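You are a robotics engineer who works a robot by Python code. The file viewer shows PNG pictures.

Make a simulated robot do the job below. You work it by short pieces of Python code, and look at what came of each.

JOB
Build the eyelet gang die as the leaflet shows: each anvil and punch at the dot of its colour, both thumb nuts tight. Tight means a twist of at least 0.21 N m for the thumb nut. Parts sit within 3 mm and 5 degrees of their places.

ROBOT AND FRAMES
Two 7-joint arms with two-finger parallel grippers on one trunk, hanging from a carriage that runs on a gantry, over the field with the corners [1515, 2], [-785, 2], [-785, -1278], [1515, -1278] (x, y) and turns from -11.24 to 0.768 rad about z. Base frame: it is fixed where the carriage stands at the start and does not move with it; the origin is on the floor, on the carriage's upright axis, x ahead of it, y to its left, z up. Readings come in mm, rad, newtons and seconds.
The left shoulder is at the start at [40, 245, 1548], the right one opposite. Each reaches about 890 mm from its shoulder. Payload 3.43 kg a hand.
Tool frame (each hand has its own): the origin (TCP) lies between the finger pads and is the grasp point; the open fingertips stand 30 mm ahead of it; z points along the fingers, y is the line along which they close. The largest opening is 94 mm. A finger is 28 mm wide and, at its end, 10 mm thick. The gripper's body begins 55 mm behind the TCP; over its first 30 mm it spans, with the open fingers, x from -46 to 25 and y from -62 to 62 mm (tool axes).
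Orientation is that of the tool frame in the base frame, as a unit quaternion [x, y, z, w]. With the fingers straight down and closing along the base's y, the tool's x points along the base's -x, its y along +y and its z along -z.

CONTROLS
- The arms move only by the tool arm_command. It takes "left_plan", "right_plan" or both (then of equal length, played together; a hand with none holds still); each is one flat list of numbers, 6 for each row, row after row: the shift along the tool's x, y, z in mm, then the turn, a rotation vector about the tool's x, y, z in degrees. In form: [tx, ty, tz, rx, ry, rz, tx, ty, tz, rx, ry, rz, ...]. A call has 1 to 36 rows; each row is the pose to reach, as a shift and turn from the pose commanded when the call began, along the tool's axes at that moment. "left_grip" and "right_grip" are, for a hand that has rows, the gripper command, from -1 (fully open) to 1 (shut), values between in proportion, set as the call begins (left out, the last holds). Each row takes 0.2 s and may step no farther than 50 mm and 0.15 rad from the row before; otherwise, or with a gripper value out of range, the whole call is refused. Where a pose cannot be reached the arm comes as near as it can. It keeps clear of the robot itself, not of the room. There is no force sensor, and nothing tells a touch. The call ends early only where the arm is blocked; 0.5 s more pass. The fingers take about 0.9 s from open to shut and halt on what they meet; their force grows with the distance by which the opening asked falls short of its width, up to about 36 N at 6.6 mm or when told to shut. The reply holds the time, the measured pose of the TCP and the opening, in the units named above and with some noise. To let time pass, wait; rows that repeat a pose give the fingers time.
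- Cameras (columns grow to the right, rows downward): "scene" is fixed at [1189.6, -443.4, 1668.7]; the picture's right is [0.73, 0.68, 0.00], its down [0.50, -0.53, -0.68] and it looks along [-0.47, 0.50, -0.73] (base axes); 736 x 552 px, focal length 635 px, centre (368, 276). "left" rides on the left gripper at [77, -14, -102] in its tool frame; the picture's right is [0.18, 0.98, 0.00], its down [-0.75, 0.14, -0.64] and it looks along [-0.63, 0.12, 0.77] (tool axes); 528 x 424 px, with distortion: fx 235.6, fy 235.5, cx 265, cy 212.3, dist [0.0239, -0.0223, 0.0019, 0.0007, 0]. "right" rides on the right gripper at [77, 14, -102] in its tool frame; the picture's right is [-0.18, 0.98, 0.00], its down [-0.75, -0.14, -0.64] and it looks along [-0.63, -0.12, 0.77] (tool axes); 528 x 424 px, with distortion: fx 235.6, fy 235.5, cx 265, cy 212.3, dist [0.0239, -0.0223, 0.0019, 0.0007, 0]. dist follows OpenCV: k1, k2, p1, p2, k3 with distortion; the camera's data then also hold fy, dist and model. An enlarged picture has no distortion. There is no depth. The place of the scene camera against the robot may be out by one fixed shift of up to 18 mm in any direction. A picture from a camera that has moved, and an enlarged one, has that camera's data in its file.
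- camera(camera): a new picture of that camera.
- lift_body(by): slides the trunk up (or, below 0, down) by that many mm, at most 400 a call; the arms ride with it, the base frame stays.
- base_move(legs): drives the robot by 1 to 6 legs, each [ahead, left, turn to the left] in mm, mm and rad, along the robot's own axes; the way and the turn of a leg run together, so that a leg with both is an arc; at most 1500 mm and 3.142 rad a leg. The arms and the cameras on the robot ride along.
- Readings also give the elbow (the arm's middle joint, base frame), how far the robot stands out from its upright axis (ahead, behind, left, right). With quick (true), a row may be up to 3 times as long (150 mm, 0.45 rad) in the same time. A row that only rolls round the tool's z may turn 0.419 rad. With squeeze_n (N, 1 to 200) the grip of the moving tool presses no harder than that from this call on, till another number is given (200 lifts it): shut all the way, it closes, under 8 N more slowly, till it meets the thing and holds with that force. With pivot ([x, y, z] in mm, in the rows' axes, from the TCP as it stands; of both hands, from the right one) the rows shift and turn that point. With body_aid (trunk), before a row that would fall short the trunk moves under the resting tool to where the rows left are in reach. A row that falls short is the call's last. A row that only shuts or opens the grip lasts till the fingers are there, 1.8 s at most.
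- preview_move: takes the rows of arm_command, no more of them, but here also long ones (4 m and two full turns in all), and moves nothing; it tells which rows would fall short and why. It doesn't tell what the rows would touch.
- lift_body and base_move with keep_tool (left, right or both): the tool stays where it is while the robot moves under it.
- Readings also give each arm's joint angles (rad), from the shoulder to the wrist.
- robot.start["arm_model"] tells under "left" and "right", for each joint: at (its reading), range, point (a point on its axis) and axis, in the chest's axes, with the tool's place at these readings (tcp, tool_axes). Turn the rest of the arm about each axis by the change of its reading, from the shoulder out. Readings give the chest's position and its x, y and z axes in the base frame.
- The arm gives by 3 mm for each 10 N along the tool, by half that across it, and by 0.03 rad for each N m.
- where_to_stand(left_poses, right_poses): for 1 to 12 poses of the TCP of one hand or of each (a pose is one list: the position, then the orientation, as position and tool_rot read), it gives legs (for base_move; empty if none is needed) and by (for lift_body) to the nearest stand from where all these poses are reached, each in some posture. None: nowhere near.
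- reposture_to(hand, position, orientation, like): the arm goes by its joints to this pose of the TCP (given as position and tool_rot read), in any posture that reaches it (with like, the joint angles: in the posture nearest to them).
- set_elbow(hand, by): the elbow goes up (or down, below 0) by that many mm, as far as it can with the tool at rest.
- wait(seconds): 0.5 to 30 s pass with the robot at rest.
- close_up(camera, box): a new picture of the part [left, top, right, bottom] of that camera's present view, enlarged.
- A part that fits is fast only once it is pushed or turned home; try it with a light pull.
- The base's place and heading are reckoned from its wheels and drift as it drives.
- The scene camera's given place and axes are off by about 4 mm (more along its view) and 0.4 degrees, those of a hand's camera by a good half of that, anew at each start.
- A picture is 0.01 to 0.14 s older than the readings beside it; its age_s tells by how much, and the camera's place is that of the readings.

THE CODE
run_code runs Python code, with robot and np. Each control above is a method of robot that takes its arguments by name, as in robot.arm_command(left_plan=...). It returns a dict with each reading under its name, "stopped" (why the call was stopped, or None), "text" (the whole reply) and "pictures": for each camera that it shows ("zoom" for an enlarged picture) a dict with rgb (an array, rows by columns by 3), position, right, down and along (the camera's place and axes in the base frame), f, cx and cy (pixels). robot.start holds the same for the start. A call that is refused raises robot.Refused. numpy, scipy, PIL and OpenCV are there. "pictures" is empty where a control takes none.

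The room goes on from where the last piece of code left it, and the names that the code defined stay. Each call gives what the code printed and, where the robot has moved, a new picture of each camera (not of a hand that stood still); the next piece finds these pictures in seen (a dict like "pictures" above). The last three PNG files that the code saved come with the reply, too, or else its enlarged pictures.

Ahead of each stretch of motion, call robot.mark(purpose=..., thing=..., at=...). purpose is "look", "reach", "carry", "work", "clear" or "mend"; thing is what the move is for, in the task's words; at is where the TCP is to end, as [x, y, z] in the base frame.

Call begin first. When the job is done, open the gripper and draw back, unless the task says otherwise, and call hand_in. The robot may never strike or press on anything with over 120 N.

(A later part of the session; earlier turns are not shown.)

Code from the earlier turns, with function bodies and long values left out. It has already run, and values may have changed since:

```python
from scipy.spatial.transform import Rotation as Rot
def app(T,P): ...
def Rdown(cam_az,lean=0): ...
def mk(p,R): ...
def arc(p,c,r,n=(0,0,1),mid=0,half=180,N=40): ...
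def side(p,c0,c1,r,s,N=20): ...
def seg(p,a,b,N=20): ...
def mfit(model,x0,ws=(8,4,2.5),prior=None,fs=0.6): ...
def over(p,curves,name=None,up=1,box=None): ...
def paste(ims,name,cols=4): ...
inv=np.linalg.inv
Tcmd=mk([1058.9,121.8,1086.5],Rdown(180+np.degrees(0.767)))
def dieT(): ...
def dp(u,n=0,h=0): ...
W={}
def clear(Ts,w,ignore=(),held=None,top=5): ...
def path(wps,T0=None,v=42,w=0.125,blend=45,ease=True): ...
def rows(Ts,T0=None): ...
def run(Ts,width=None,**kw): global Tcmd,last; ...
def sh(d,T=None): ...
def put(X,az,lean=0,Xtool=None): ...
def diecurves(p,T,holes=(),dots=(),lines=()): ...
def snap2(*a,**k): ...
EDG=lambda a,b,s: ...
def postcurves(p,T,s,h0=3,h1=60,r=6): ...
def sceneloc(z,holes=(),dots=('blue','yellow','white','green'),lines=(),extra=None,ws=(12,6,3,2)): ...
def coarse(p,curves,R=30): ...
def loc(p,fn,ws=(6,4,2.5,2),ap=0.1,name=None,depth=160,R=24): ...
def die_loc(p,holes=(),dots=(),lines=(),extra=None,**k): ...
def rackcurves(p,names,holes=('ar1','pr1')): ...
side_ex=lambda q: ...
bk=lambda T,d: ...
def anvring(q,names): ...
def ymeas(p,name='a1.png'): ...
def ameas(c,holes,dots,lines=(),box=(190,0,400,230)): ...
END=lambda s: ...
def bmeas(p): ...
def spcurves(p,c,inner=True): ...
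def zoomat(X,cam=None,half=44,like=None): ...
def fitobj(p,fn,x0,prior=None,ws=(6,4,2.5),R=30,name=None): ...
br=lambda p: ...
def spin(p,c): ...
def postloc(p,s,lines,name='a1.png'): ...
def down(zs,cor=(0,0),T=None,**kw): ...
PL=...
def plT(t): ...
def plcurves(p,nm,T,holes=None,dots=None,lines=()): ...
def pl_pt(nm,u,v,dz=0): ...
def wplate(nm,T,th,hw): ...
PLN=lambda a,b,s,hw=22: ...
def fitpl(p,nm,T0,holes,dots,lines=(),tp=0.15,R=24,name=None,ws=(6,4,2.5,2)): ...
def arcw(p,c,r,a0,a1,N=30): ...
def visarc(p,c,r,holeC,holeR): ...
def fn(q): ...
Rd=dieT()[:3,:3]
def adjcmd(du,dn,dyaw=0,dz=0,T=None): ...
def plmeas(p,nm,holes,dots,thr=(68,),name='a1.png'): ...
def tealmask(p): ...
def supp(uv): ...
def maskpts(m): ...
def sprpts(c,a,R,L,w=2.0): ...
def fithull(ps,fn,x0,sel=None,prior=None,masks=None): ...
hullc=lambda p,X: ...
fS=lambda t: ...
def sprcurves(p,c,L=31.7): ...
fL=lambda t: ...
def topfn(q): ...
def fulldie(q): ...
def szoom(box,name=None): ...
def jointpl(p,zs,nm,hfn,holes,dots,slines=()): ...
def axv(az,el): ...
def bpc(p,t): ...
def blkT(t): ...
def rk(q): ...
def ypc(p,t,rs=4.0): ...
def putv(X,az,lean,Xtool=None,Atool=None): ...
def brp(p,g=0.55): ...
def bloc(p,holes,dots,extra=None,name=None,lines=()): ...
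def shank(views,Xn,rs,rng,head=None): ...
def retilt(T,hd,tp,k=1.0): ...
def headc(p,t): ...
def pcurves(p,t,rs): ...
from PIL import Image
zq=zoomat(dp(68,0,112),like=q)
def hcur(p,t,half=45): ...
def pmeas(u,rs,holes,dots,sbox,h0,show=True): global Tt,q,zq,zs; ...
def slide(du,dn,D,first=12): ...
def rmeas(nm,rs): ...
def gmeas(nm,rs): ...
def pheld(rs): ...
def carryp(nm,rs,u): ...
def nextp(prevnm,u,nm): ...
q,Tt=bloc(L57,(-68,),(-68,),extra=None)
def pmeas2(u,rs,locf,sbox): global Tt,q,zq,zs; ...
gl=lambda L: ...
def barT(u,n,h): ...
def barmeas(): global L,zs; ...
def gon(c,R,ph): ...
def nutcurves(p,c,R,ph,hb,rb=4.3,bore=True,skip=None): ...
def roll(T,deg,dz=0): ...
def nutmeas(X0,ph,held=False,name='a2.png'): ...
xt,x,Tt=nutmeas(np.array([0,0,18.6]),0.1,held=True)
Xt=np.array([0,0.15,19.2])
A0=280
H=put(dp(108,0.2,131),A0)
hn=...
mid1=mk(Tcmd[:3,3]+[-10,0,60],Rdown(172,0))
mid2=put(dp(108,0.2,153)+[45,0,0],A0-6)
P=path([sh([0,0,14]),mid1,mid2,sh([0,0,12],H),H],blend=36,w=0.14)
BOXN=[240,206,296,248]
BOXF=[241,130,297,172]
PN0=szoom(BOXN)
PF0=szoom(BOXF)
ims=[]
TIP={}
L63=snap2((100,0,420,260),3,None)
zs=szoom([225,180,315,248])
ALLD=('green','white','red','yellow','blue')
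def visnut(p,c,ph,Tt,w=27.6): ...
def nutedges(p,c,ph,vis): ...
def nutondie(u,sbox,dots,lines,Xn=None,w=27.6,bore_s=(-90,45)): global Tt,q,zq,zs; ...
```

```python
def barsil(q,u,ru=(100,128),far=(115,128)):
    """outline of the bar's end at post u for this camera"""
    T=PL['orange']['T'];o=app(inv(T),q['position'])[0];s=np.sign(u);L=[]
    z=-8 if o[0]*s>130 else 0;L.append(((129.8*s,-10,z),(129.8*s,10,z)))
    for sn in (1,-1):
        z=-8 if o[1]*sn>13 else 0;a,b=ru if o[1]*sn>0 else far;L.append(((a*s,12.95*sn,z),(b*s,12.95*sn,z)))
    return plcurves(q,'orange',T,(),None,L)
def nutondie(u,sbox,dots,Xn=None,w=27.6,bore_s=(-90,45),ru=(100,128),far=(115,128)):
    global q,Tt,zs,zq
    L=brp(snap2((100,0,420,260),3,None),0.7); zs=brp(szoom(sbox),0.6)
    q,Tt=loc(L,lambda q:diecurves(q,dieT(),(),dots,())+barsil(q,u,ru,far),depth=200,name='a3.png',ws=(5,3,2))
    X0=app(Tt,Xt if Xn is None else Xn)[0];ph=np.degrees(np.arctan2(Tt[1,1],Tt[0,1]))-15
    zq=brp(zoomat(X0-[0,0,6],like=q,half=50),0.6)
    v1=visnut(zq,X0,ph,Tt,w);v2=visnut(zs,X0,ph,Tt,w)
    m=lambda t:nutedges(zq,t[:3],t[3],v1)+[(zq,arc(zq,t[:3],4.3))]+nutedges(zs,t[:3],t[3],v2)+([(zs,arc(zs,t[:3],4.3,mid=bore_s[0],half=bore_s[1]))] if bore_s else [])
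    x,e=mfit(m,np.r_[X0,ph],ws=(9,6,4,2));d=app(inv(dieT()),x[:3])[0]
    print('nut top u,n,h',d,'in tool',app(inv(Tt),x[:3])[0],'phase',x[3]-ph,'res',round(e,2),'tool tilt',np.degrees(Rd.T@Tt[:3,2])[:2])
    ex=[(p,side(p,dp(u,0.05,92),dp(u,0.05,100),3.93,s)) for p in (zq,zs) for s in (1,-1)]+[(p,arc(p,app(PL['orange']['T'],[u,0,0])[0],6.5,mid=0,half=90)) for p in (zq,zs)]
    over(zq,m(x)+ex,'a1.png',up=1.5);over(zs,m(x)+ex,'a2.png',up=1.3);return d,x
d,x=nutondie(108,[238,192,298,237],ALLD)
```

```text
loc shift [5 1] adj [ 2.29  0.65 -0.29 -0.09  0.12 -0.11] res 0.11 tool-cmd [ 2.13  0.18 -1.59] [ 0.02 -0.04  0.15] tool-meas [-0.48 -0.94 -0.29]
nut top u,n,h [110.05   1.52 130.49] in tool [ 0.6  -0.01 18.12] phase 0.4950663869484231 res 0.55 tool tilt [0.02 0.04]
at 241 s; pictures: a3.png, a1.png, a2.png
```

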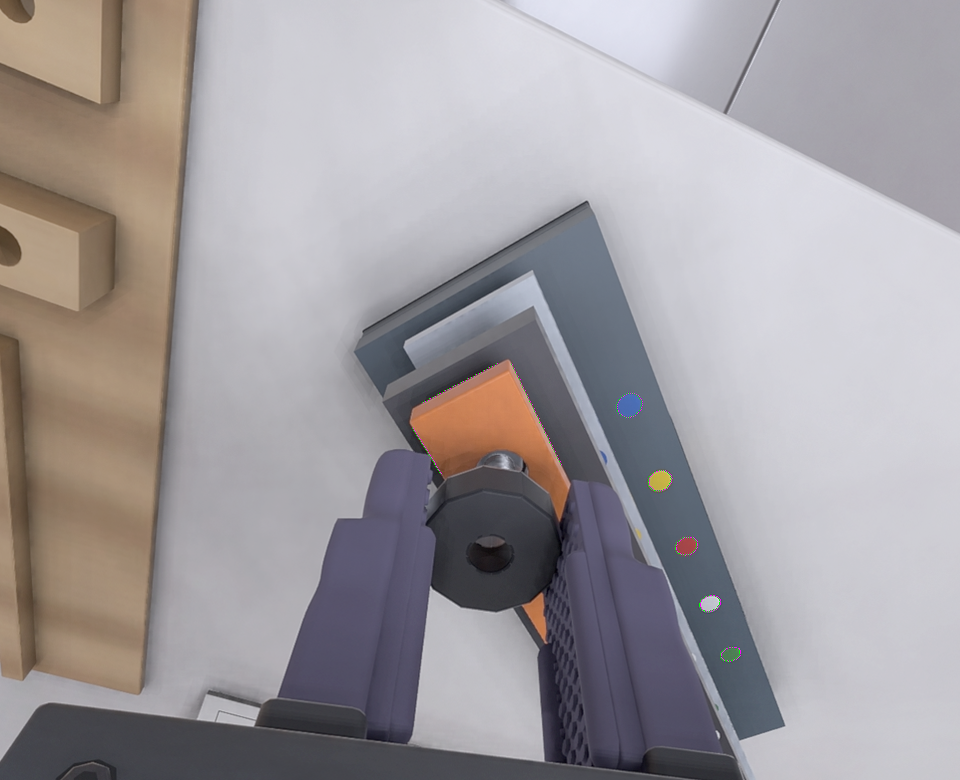

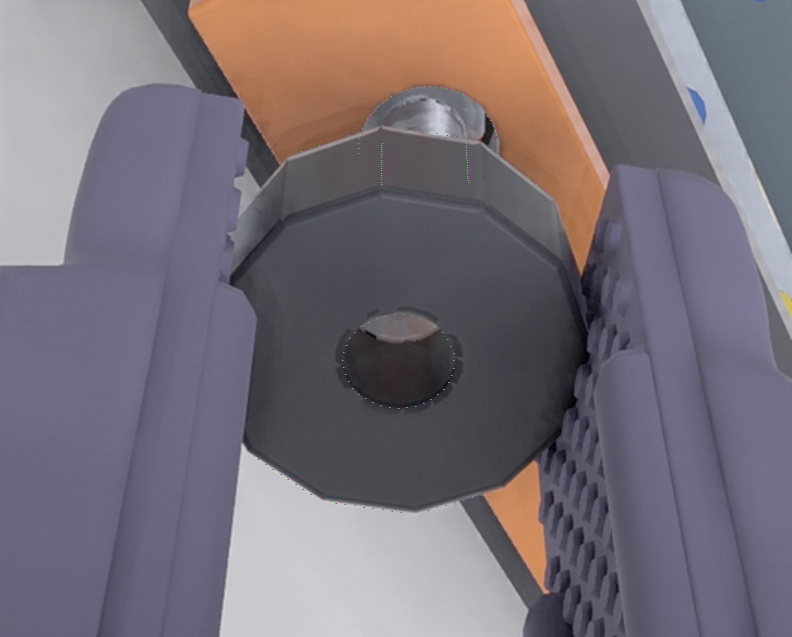

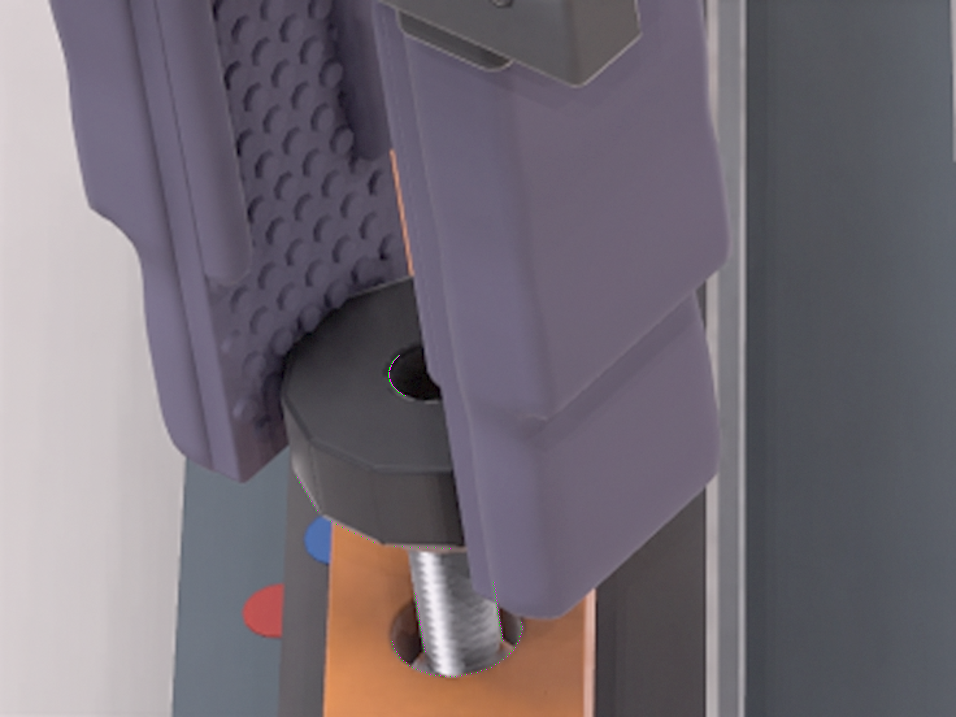

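```python
Xt=np.array([0.3,0.05,18.6])
r=run([adjcmd(-1.5,-1.15,0,-2.2)])
d,x=nutondie(108,[238,192,298,237],ALLD)
```

```text
n 1 t 241.7 pos [ 562.1   -3.2 1029.1] err [ 1.09  0.67 -1.5 ] rot [ 0.01 -0.16  0.14] w 27.6 q [-0.25  1.73 -1.23  2.04 -0.09 -0.32  2.63] chest 1550.6 None ["left joints allow a turn about the tool's z of: [5.585, -0.349]"]
loc shift [1 1] adj [ 0.89 -0.07 -0.13 -0.05  0.11 -0.06] res 0.12 tool-cmd [ 2.92  0.32 -1.05] [ 0.01 -0.07  0.09] tool-meas [ 1.83 -0.34  0.45]
nut top u,n,h [108.9    1.06 128.55] in tool [ 0.45  0.04 18.4 ] phase 0.7046380659167539 res 0.52 tool tilt [0.05 0.06]
at 242 s; pictures: scene, a3.png, a1.png, a2.png
```

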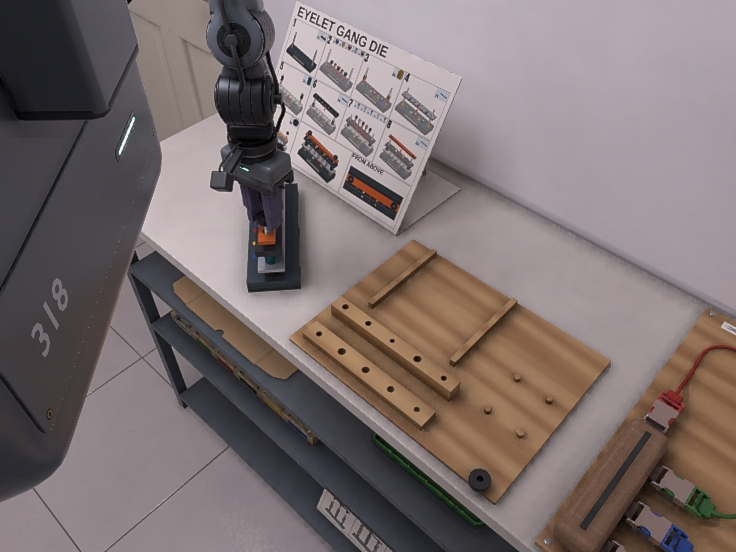

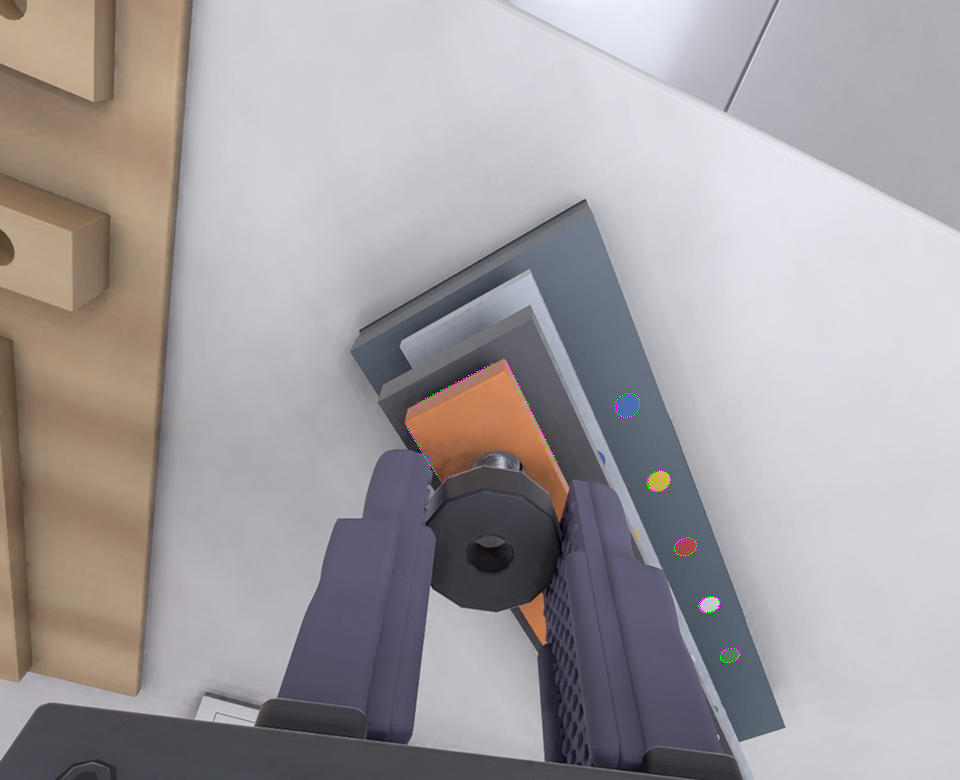

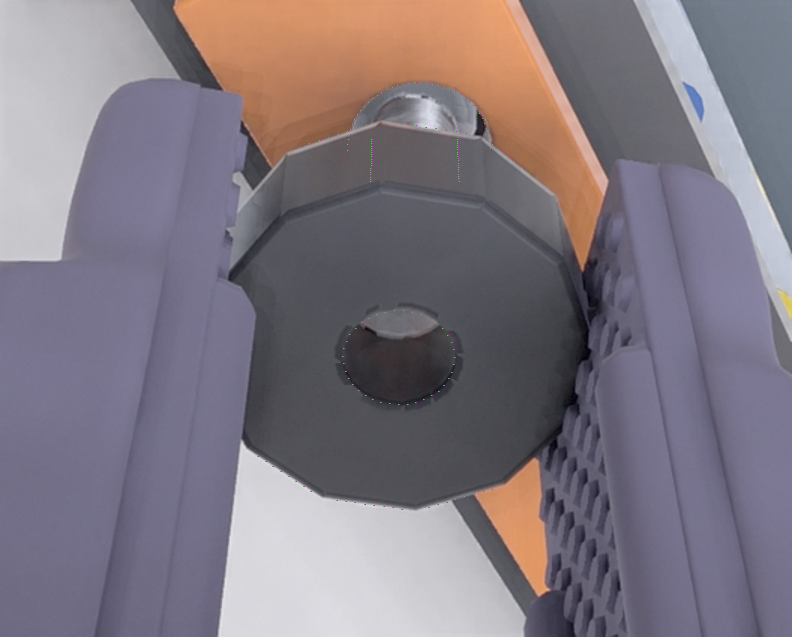

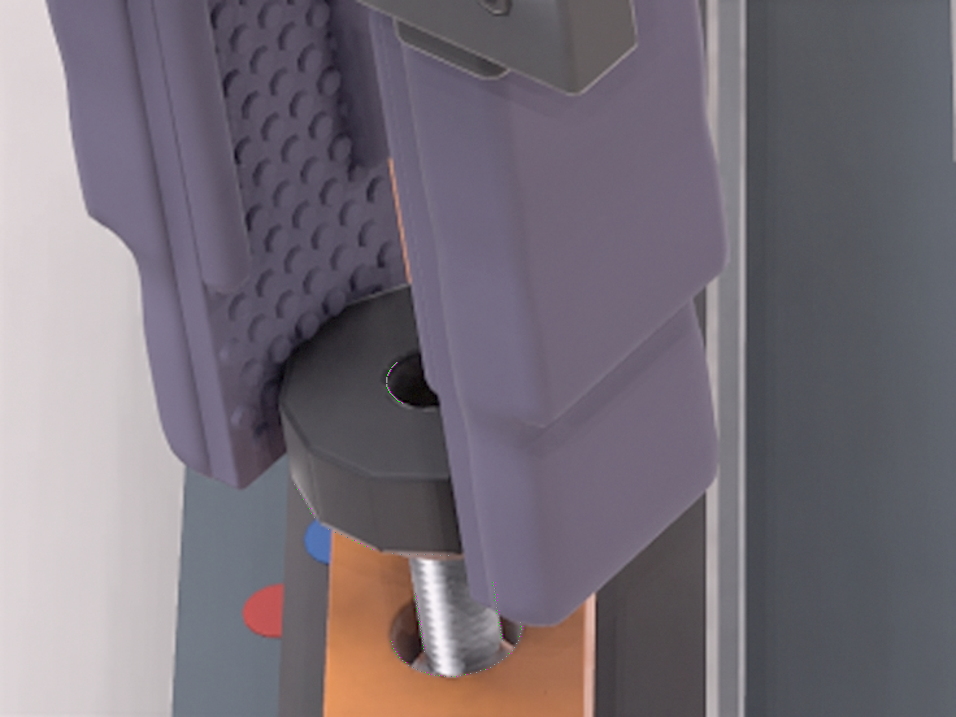

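```python
T1=adjcmd(-0.65,-0.75,0,0)
r=run([sh([0,0,-z],T1) for z in (0.8,2.8,5.0)])
d,x=nutondie(108,[238,192,298,237],ALLD)
```

```text
n 3 t 242.5 pos [ 560.3   -2.4 1029.2] err [0.28 1.59 3.6 ] rot [ 0.12 -0.4  -0.02] w 27.5 q [-0.25  1.73 -1.24  2.04 -0.08 -0.31  2.62] chest 1550.9 None ["left joints allow a turn about the tool's z of: [5.585, -0.349]"]
loc shift [0 4] adj [ 0.76 -0.77 -0.53 -0.12  0.01 -0.01] res 0.13 tool-cmd [1.18 0.6  1.73] [-0.08 -0.28  0.07] tool-meas [ 0.9  -1.   -1.87]
nut top u,n,h [106.84  -0.65 126.34] in tool [ 0.47  0.06 18.39] phase 1.1176479781204876 res 0.52 tool tilt [0.26 0.12]
at 243 s; pictures: scene, a3.png, a1.png, a2.png
```

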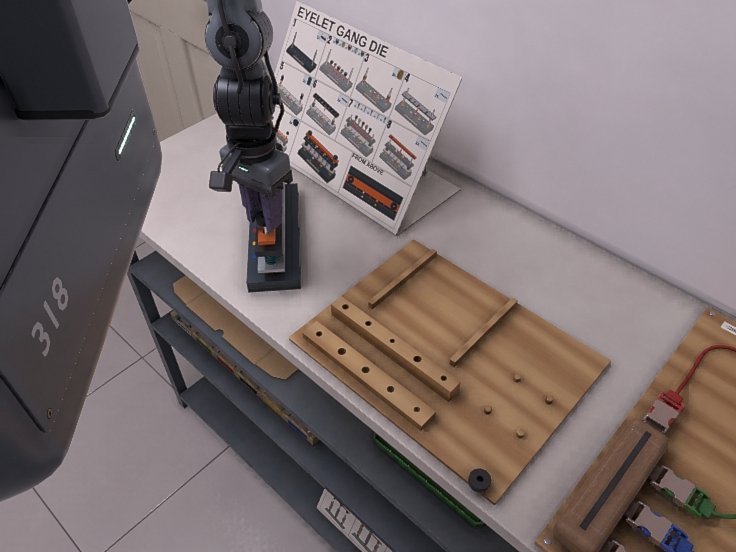

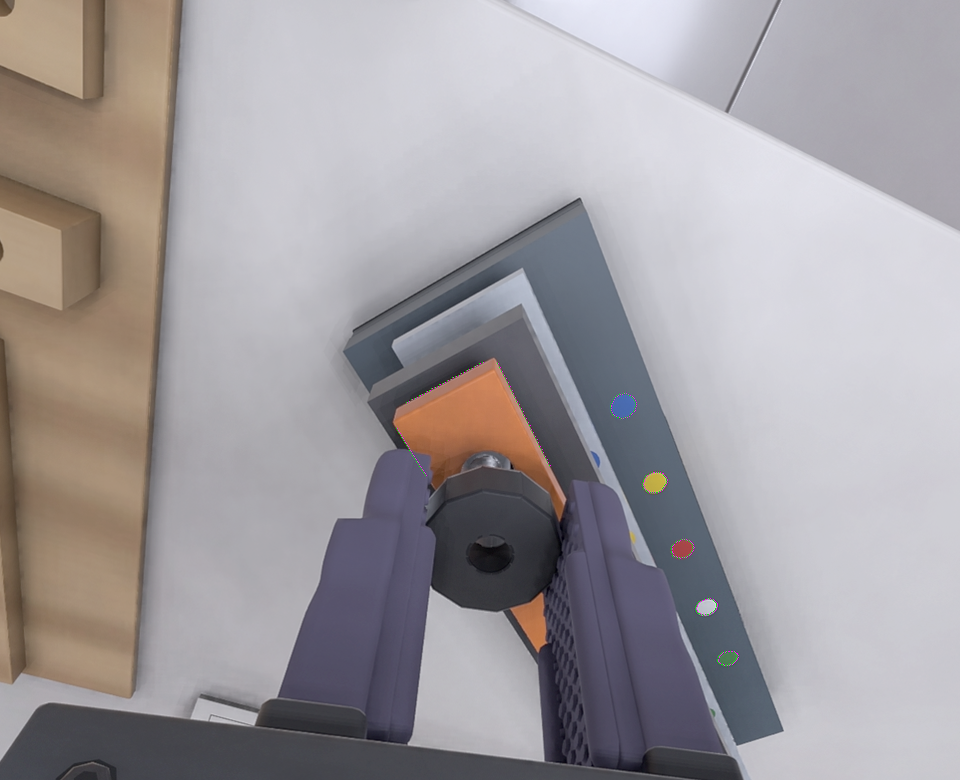

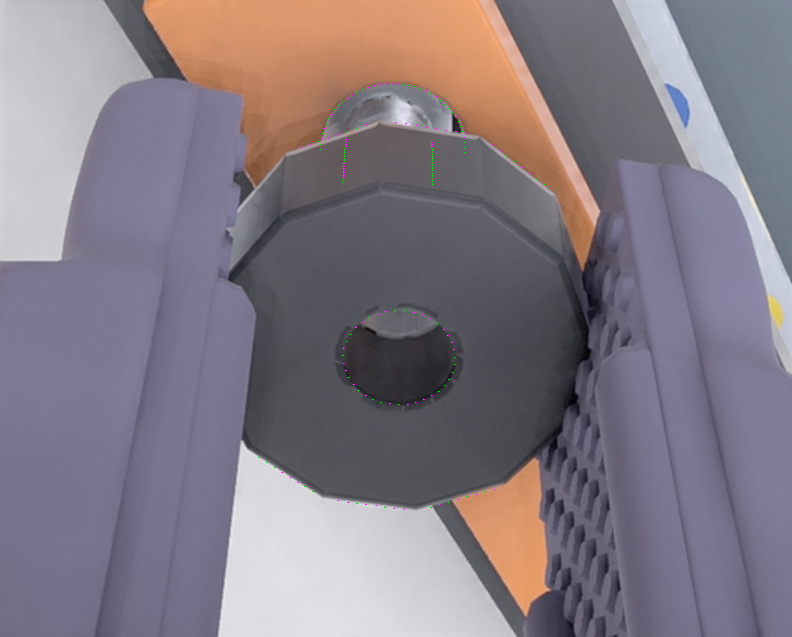

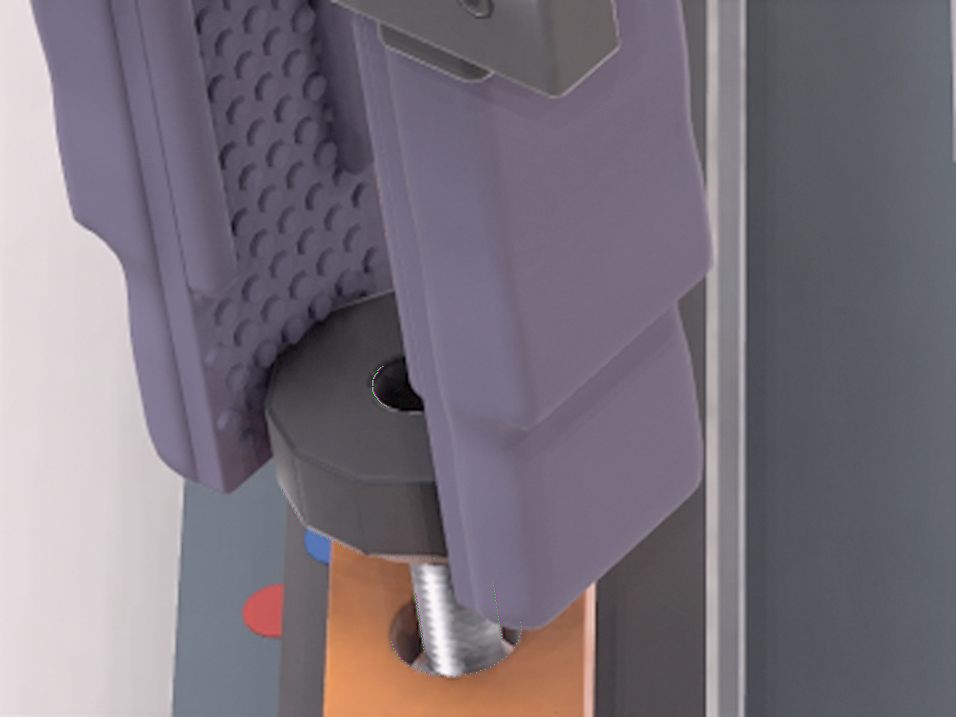

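```python
r=run([adjcmd(0.95,0.6,0,0.3)])
d,x=nutondie(108,[238,192,298,237],ALLD)
```

```text
n 1 t 243.1 pos [ 560.2   -2.3 1028.9] err [-0.93  1.88  3.  ] rot [ 0.1  -0.24 -0.02] w 27.0 q [-0.25  1.72 -1.24  2.04 -0.08 -0.31  2.63] chest 1550.7 None ["left joints allow a turn about the tool's z of: [5.585, -0.349]"]
loc shift [-4  4] adj [-0.72 -1.5   0.11 -0.08  0.02 -0.03] res 0.13 tool-cmd [-0.16  0.93  1.19] [ 0.07 -0.25  0.06] tool-meas [ 0.77 -0.95 -1.81]
nut top u,n,h [106.41  -0.61 126.19] in tool [ 0.34  0.09 18.3 ] phase 6.702241778083163 res 0.82 tool tilt [0.13 0.22]
at 243 s; pictures: scene, a3.png, a1.png, a2.png
```

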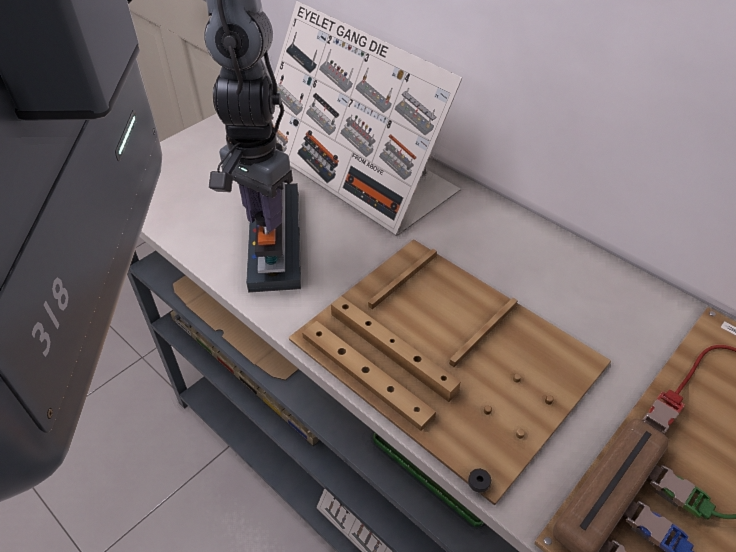

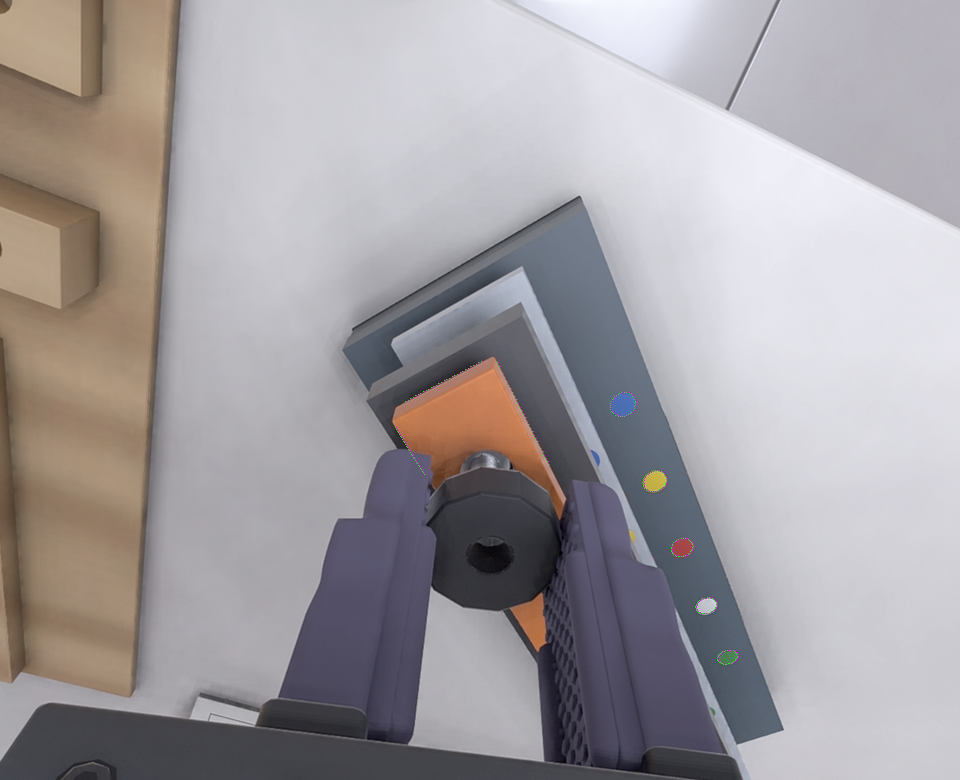

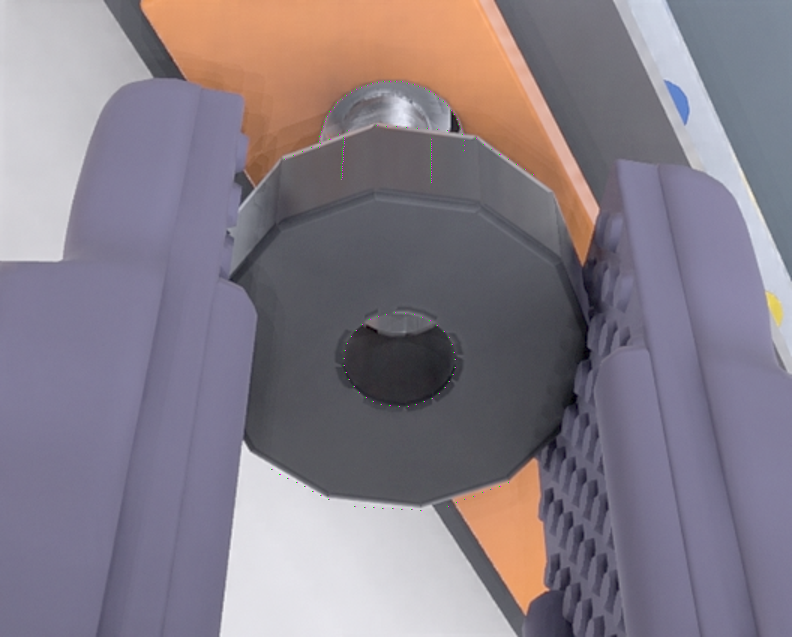

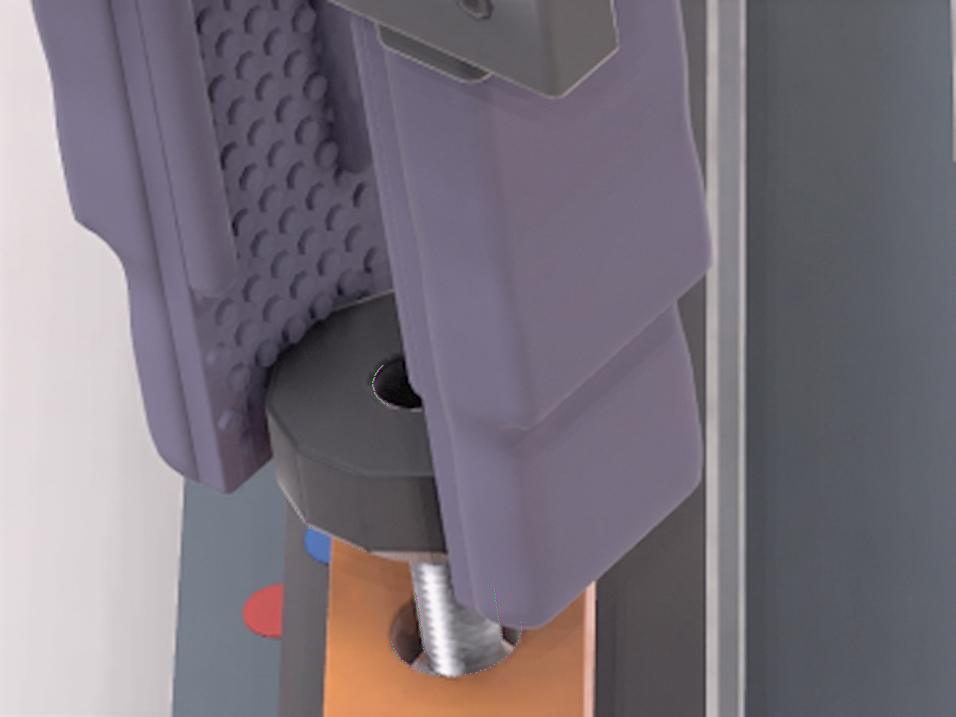

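```python
def nutT(c,ph,tu,tn): 
    return mk(c,Rot.from_rotvec(Rd@np.radians([-tn,tu,0])).as_matrix()@Rot.from_rotvec([0,0,np.radians(ph)]).as_matrix())   # axis leans by tu toward +u, tn toward +n
V0=gon(np.zeros(3),1,0)
def nedges(p,T,vis,R=14.97,hb=10.1,inner=()):
    V=V0*R;f=lambda i,dz,V=V:seg(p,*app(T,[V[i]+(V[i+1]-V[i])*0.15-[0,0,dz],V[i]+(V[i+1]-V[i])*0.85-[0,0,dz]]),N=8)
    return [(p,f(i,hb if dz else 0)) for i,dz in vis]+[(p,f(i,0.0,V0*(R-0.25))) for i in inner]
def nutfit(zq,zs,Tt,X0,w=27.6,ph0=None,bore_s=(-90,45),tp=5,show=True,u=108):
    ph=np.degrees(np.arctan2(Tt[1,1],Tt[0,1]))-15 if ph0 is None else ph0
    v1=visnut(zq,X0,ph,Tt,w);v2=visnut(zs,X0,ph,Tt,w)
    def m(t):
        T=nutT(t[:3],*t[3:6]);n=T[:3,2]
        return nedges(zq,T,v1,t[6],t[7])+[(zq,arc(zq,t[:3],4.3,n))]+nedges(zs,T,v2,t[6],t[7])+([(zs,arc(zs,t[:3],4.3,n,mid=bore_s[0],half=bore_s[1]))] if bore_s else [])
    x,e=mfit(m,np.r_[X0,ph,0,0,NR,NH],ws=(9,6,4,2,1.5),prior=[5,5,5,20,tp,tp,0.03,0.03]);T=nutT(x[:3],*x[3:6]);D=inv(dieT())@T
    print('top',D[:3,3],'bottom',app(D,[0,0,-16])[0],'lean u,n',x[4:6],'phase',round(x[3]-ph,1),'R,h',x[6:],'in tool',app(inv(Tt),x[:3])[0],'res',round(e,2))
    if show: over(zq,m(x),'a1.png',up=1.5);over(zs,m(x),'a2.png',up=1.3)
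    return T
NR,NH=14.9,10.0
Tn=nutfit(zq,zs,Tt,x[:3])
```

```text
top [106.42  -0.58 126.29] bottom [107.04  -0.66 110.3 ] lean u,n [-2.24  0.28] phase 1.9 R,h [14.7 10. ] in tool [ 0.33  0.06 18.2 ] res 0.25
at 243 s; pictures: a1.png, a2.png
```

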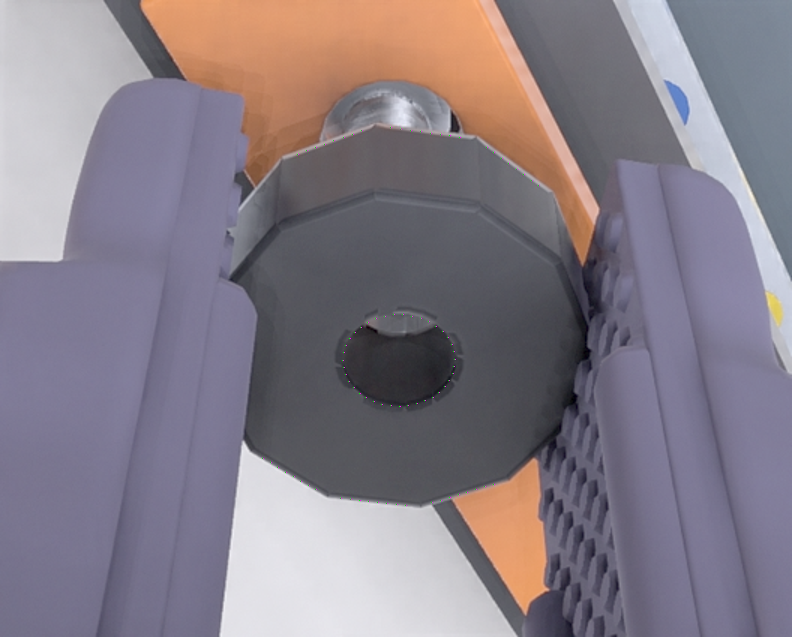

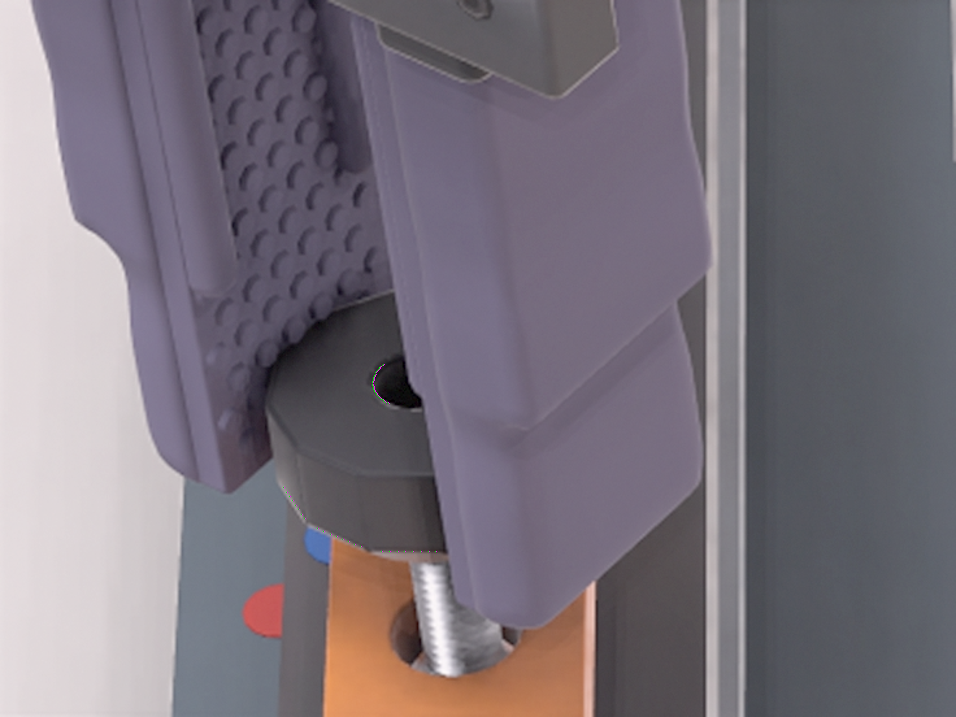

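```python
NR,NH=14.75,10.0
def nutm(u,sbox,dots,Xn=None,w=27.6,bore_s=(-90,45),ru=(100,128),far=(115,128),ph0=None):
    global q,Tt,zs,zq
    L=brp(snap2((100,0,420,260),3,None),0.7); zs=brp(szoom(sbox),0.6)
    q,Tt=loc(L,lambda q:diecurves(q,dieT(),(),dots,())+barsil(q,u,ru,far),depth=200,ws=(5,3,2))
    X0=app(Tt,Xt if Xn is None else Xn)[0]
    zq=brp(zoomat(X0-[0,0,6],like=q,half=50),0.6)
    return nutfit(zq,zs,Tt,X0,w,ph0,bore_s)
r=run([adjcmd(1.1,1.5,0,0.0)])
Tn=nutm(108,[238,192,298,237],ALLD)
```

```text
n 1 t 243.3 pos [ 560.3   -2.2 1028.9] err [-2.65  1.59  3.  ] rot [ 0.    0.   -0.02] w 26.8 q [-0.25  1.72 -1.23  2.04 -0.09 -0.31  2.63] chest 1550.6 None ["left joints allow a turn about the tool's z of: [5.585, -0.349]"]
loc shift [-4  3] adj [-0.61 -1.59 -0.08 -0.01  0.08 -0.01] res 0.1 tool-cmd [-1.9   0.54  1.07] [ 0.07 -0.08  0.09] tool-meas [ 0.75 -1.06 -1.93]
top [106.39  -0.56 126.25] bottom [107.31  -0.92 110.28] lean u,n [-3.31  1.3 ] phase 9.2 R,h [14.68 10.  ] in tool [ 0.28  0.08 18.12] res 0.19
at 243 s; pictures: scene, a1.png, a2.png
```

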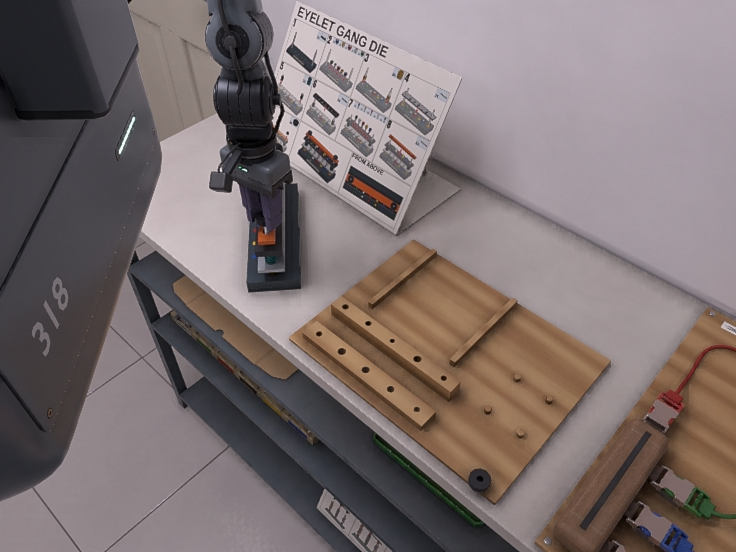

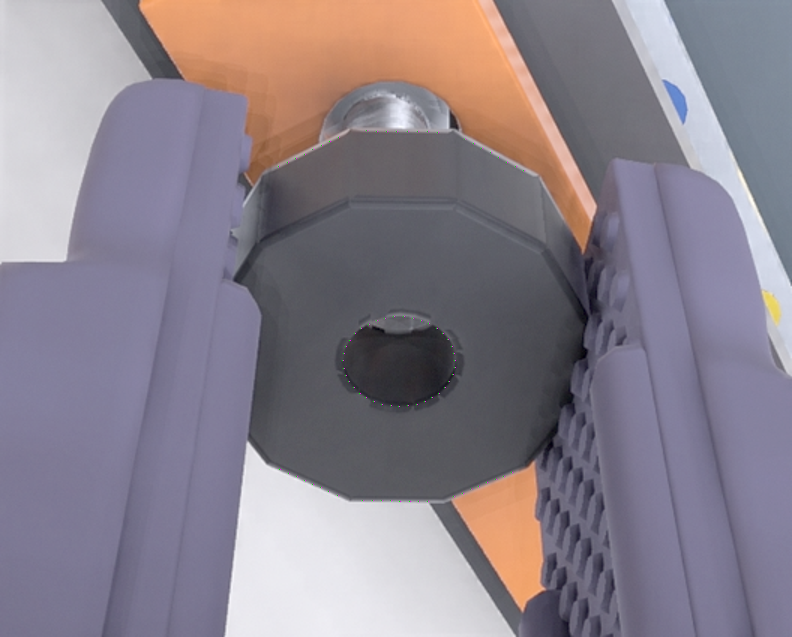

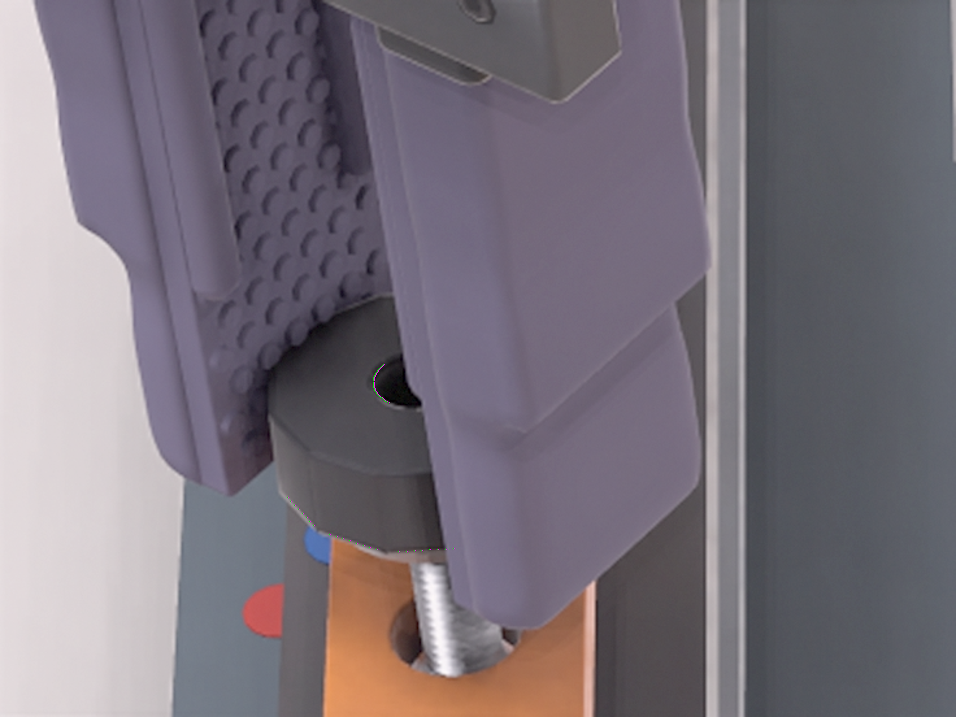

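```python
r=run([sh([1.3,-0.3,-0.5])])
Tn=nutm(108,[238,192,298,237],ALLD,ph0=np.degrees(np.arctan2(Tn[1,0],Tn[0,0])))
```

```text
n 1 t 243.8 pos [ 562.1   -3.1 1025.5] err [-2.15  0.99  0.1 ] rot [0.15 0.18 0.14] w 26.8 q [-0.24  1.72 -1.23  2.04 -0.1  -0.32  2.63] chest 1550.5 None ["left joints allow a turn about the tool's z of: [5.585, -0.349]"]
loc shift [-4  7] adj [-0.11 -2.16 -0.53 -0.17  0.02 -0.  ] res 0.14 tool-cmd [-0.76  0.59 -0.34] [0.02 0.14 0.07] tool-meas [ 1.39 -0.4  -0.44]
top [108.47   0.76 124.61] bottom [109.75   0.12 108.67] lean u,n [-4.6   2.28] phase 0.1 R,h [14.93 10.  ] in tool [ 0.43  0.06 17.85] res 0.19
at 244 s; pictures: scene, a1.png, a2.png
```

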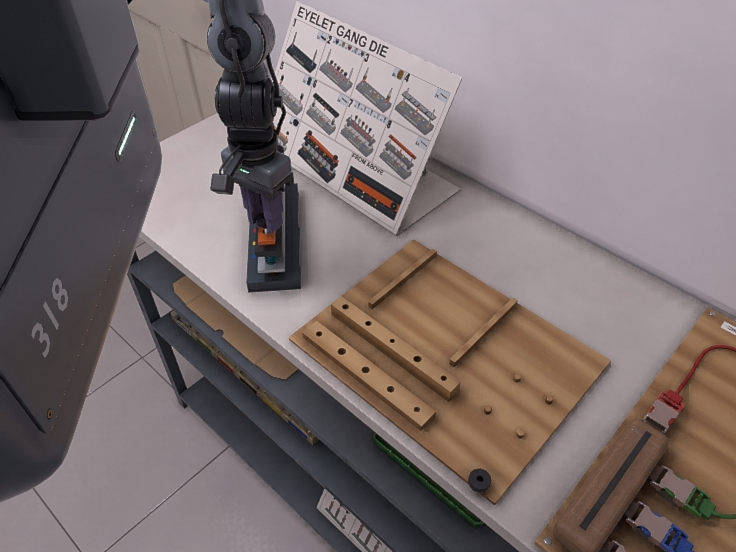

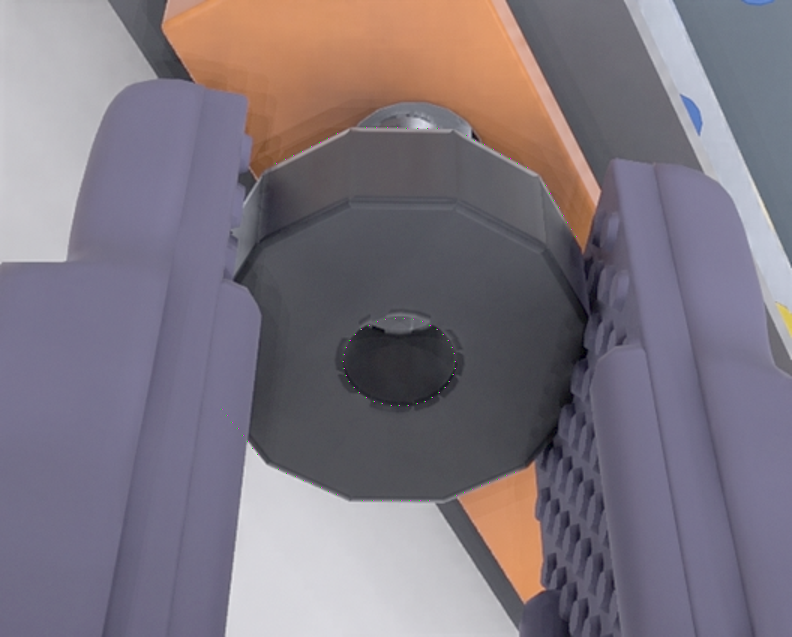

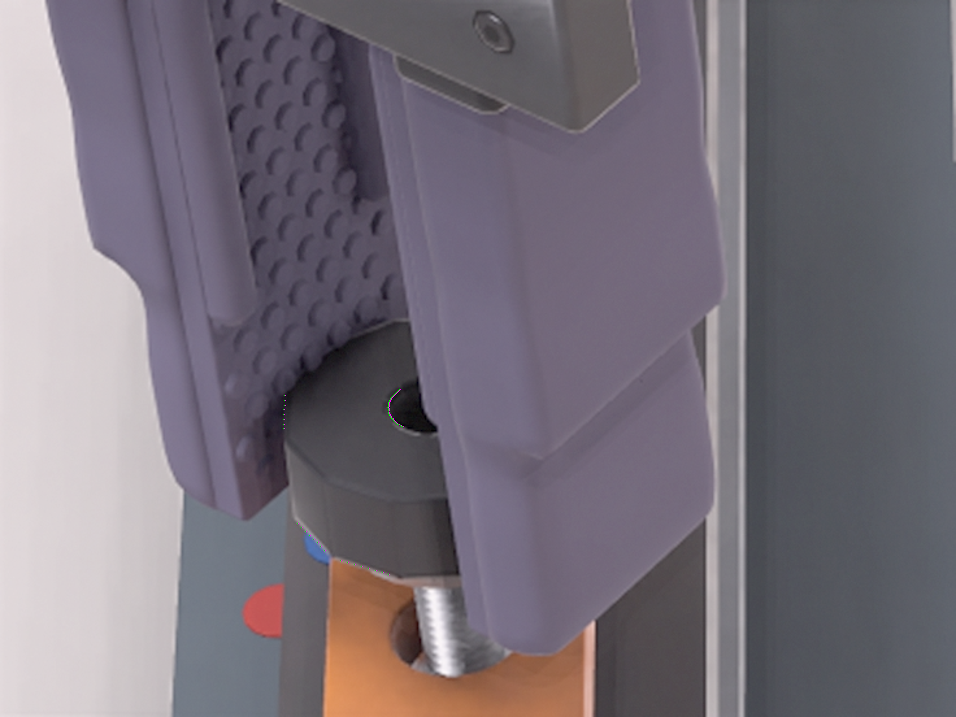

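```python
T1=sh([-1.2,0.0,0])
r=run([sh([0,0,-z],T1) for z in (1.2,3.0)])
Tn=nutm(108,[238,192,298,237],ALLD,ph0=np.degrees(np.arctan2(Tn[1,0],Tn[0,0])))
```

```text
n 2 t 244.6 pos [ 562.4   -2.8 1022.8] err [-0.65  1.29  0.4 ] rot [0.   0.   0.14] w 26.8 q [-0.25  1.71 -1.23  2.02 -0.09 -0.32  2.63] chest 1550.6 None ["left joints allow a turn about the tool's z of: [5.585, -0.349]"]
loc shift [3 4] adj [ 1.37 -0.6  -1.48 -0.03  0.06 -0.05] res 0.14 tool-cmd [0.27 0.48 0.07] [ 0.05 -0.03  0.11] tool-meas [ 0.92 -0.81 -0.33]
top [108.43   0.63 121.92] bottom [109.67   0.02 105.98] lean u,n [-4.45  2.22] phase -0.1 R,h [14.92 10.  ] in tool [ 0.4   0.05 17.95] res 0.23
at 245 s; pictures: scene, a1.png, a2.png
```

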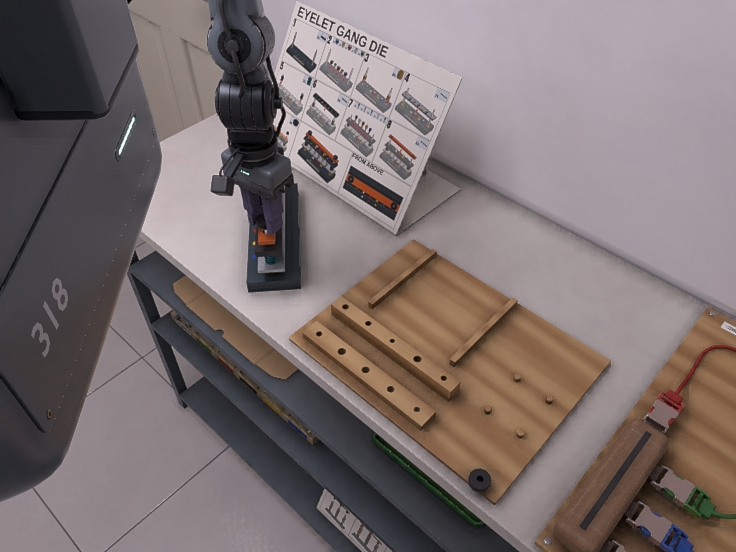

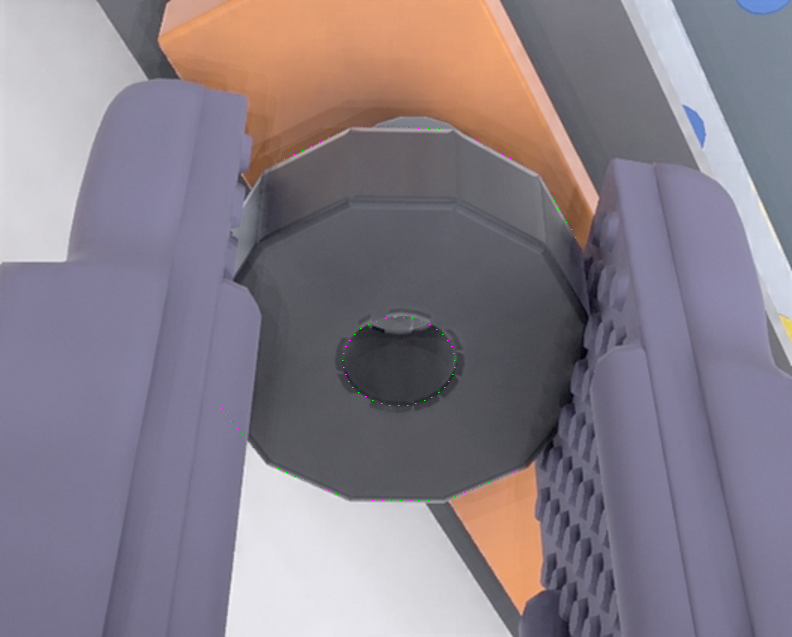

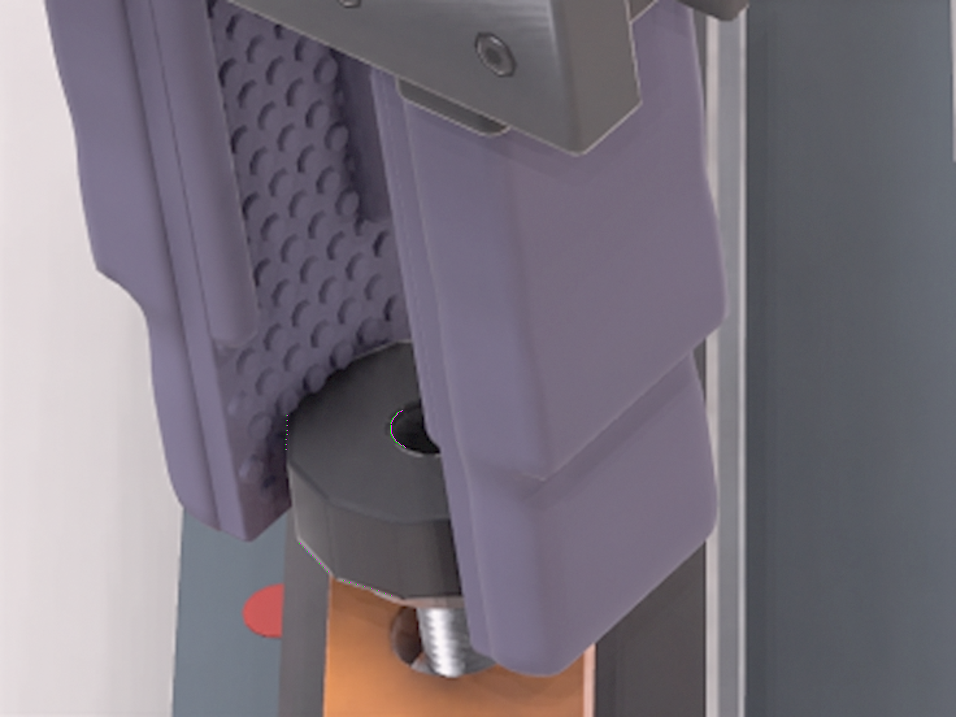

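```python
T1=adjcmd(-1.1,-0.2)
r=run([sh([0,0,-z],T1) for z in (0.8,3.0)])
Tn=nutm(108,[238,192,298,237],ALLD,ph0=np.degrees(np.arctan2(Tn[1,0],Tn[0,0])))
```

```text
n 2 t 245.5 pos [ 562.5   -2.3 1021.6] err [0.4  1.21 2.2 ] rot [0.   0.   0.14] w 26.8 q [-0.25  1.7  -1.23  2.01 -0.1  -0.32  2.62] chest 1550.6 None ["left joints allow a turn about the tool's z of: [5.585, -0.349]"]
loc shift [-2  1] adj [-0.22 -0.15 -0.14 -0.11  0.12 -0.07] res 0.14 tool-cmd [ 1.17 -0.04  0.11] [-0.01 -0.09  0.09] tool-meas [ 0.77 -1.25 -2.09]
top [108.67   0.44 119.45] bottom [109.92  -0.05 103.5 ] lean u,n [-4.48  1.74] phase -0.2 R,h [14.84 10.  ] in tool [ 0.76  0.03 17.46] res 0.23
at 245 s; pictures: scene, left, a1.png, a2.png
```

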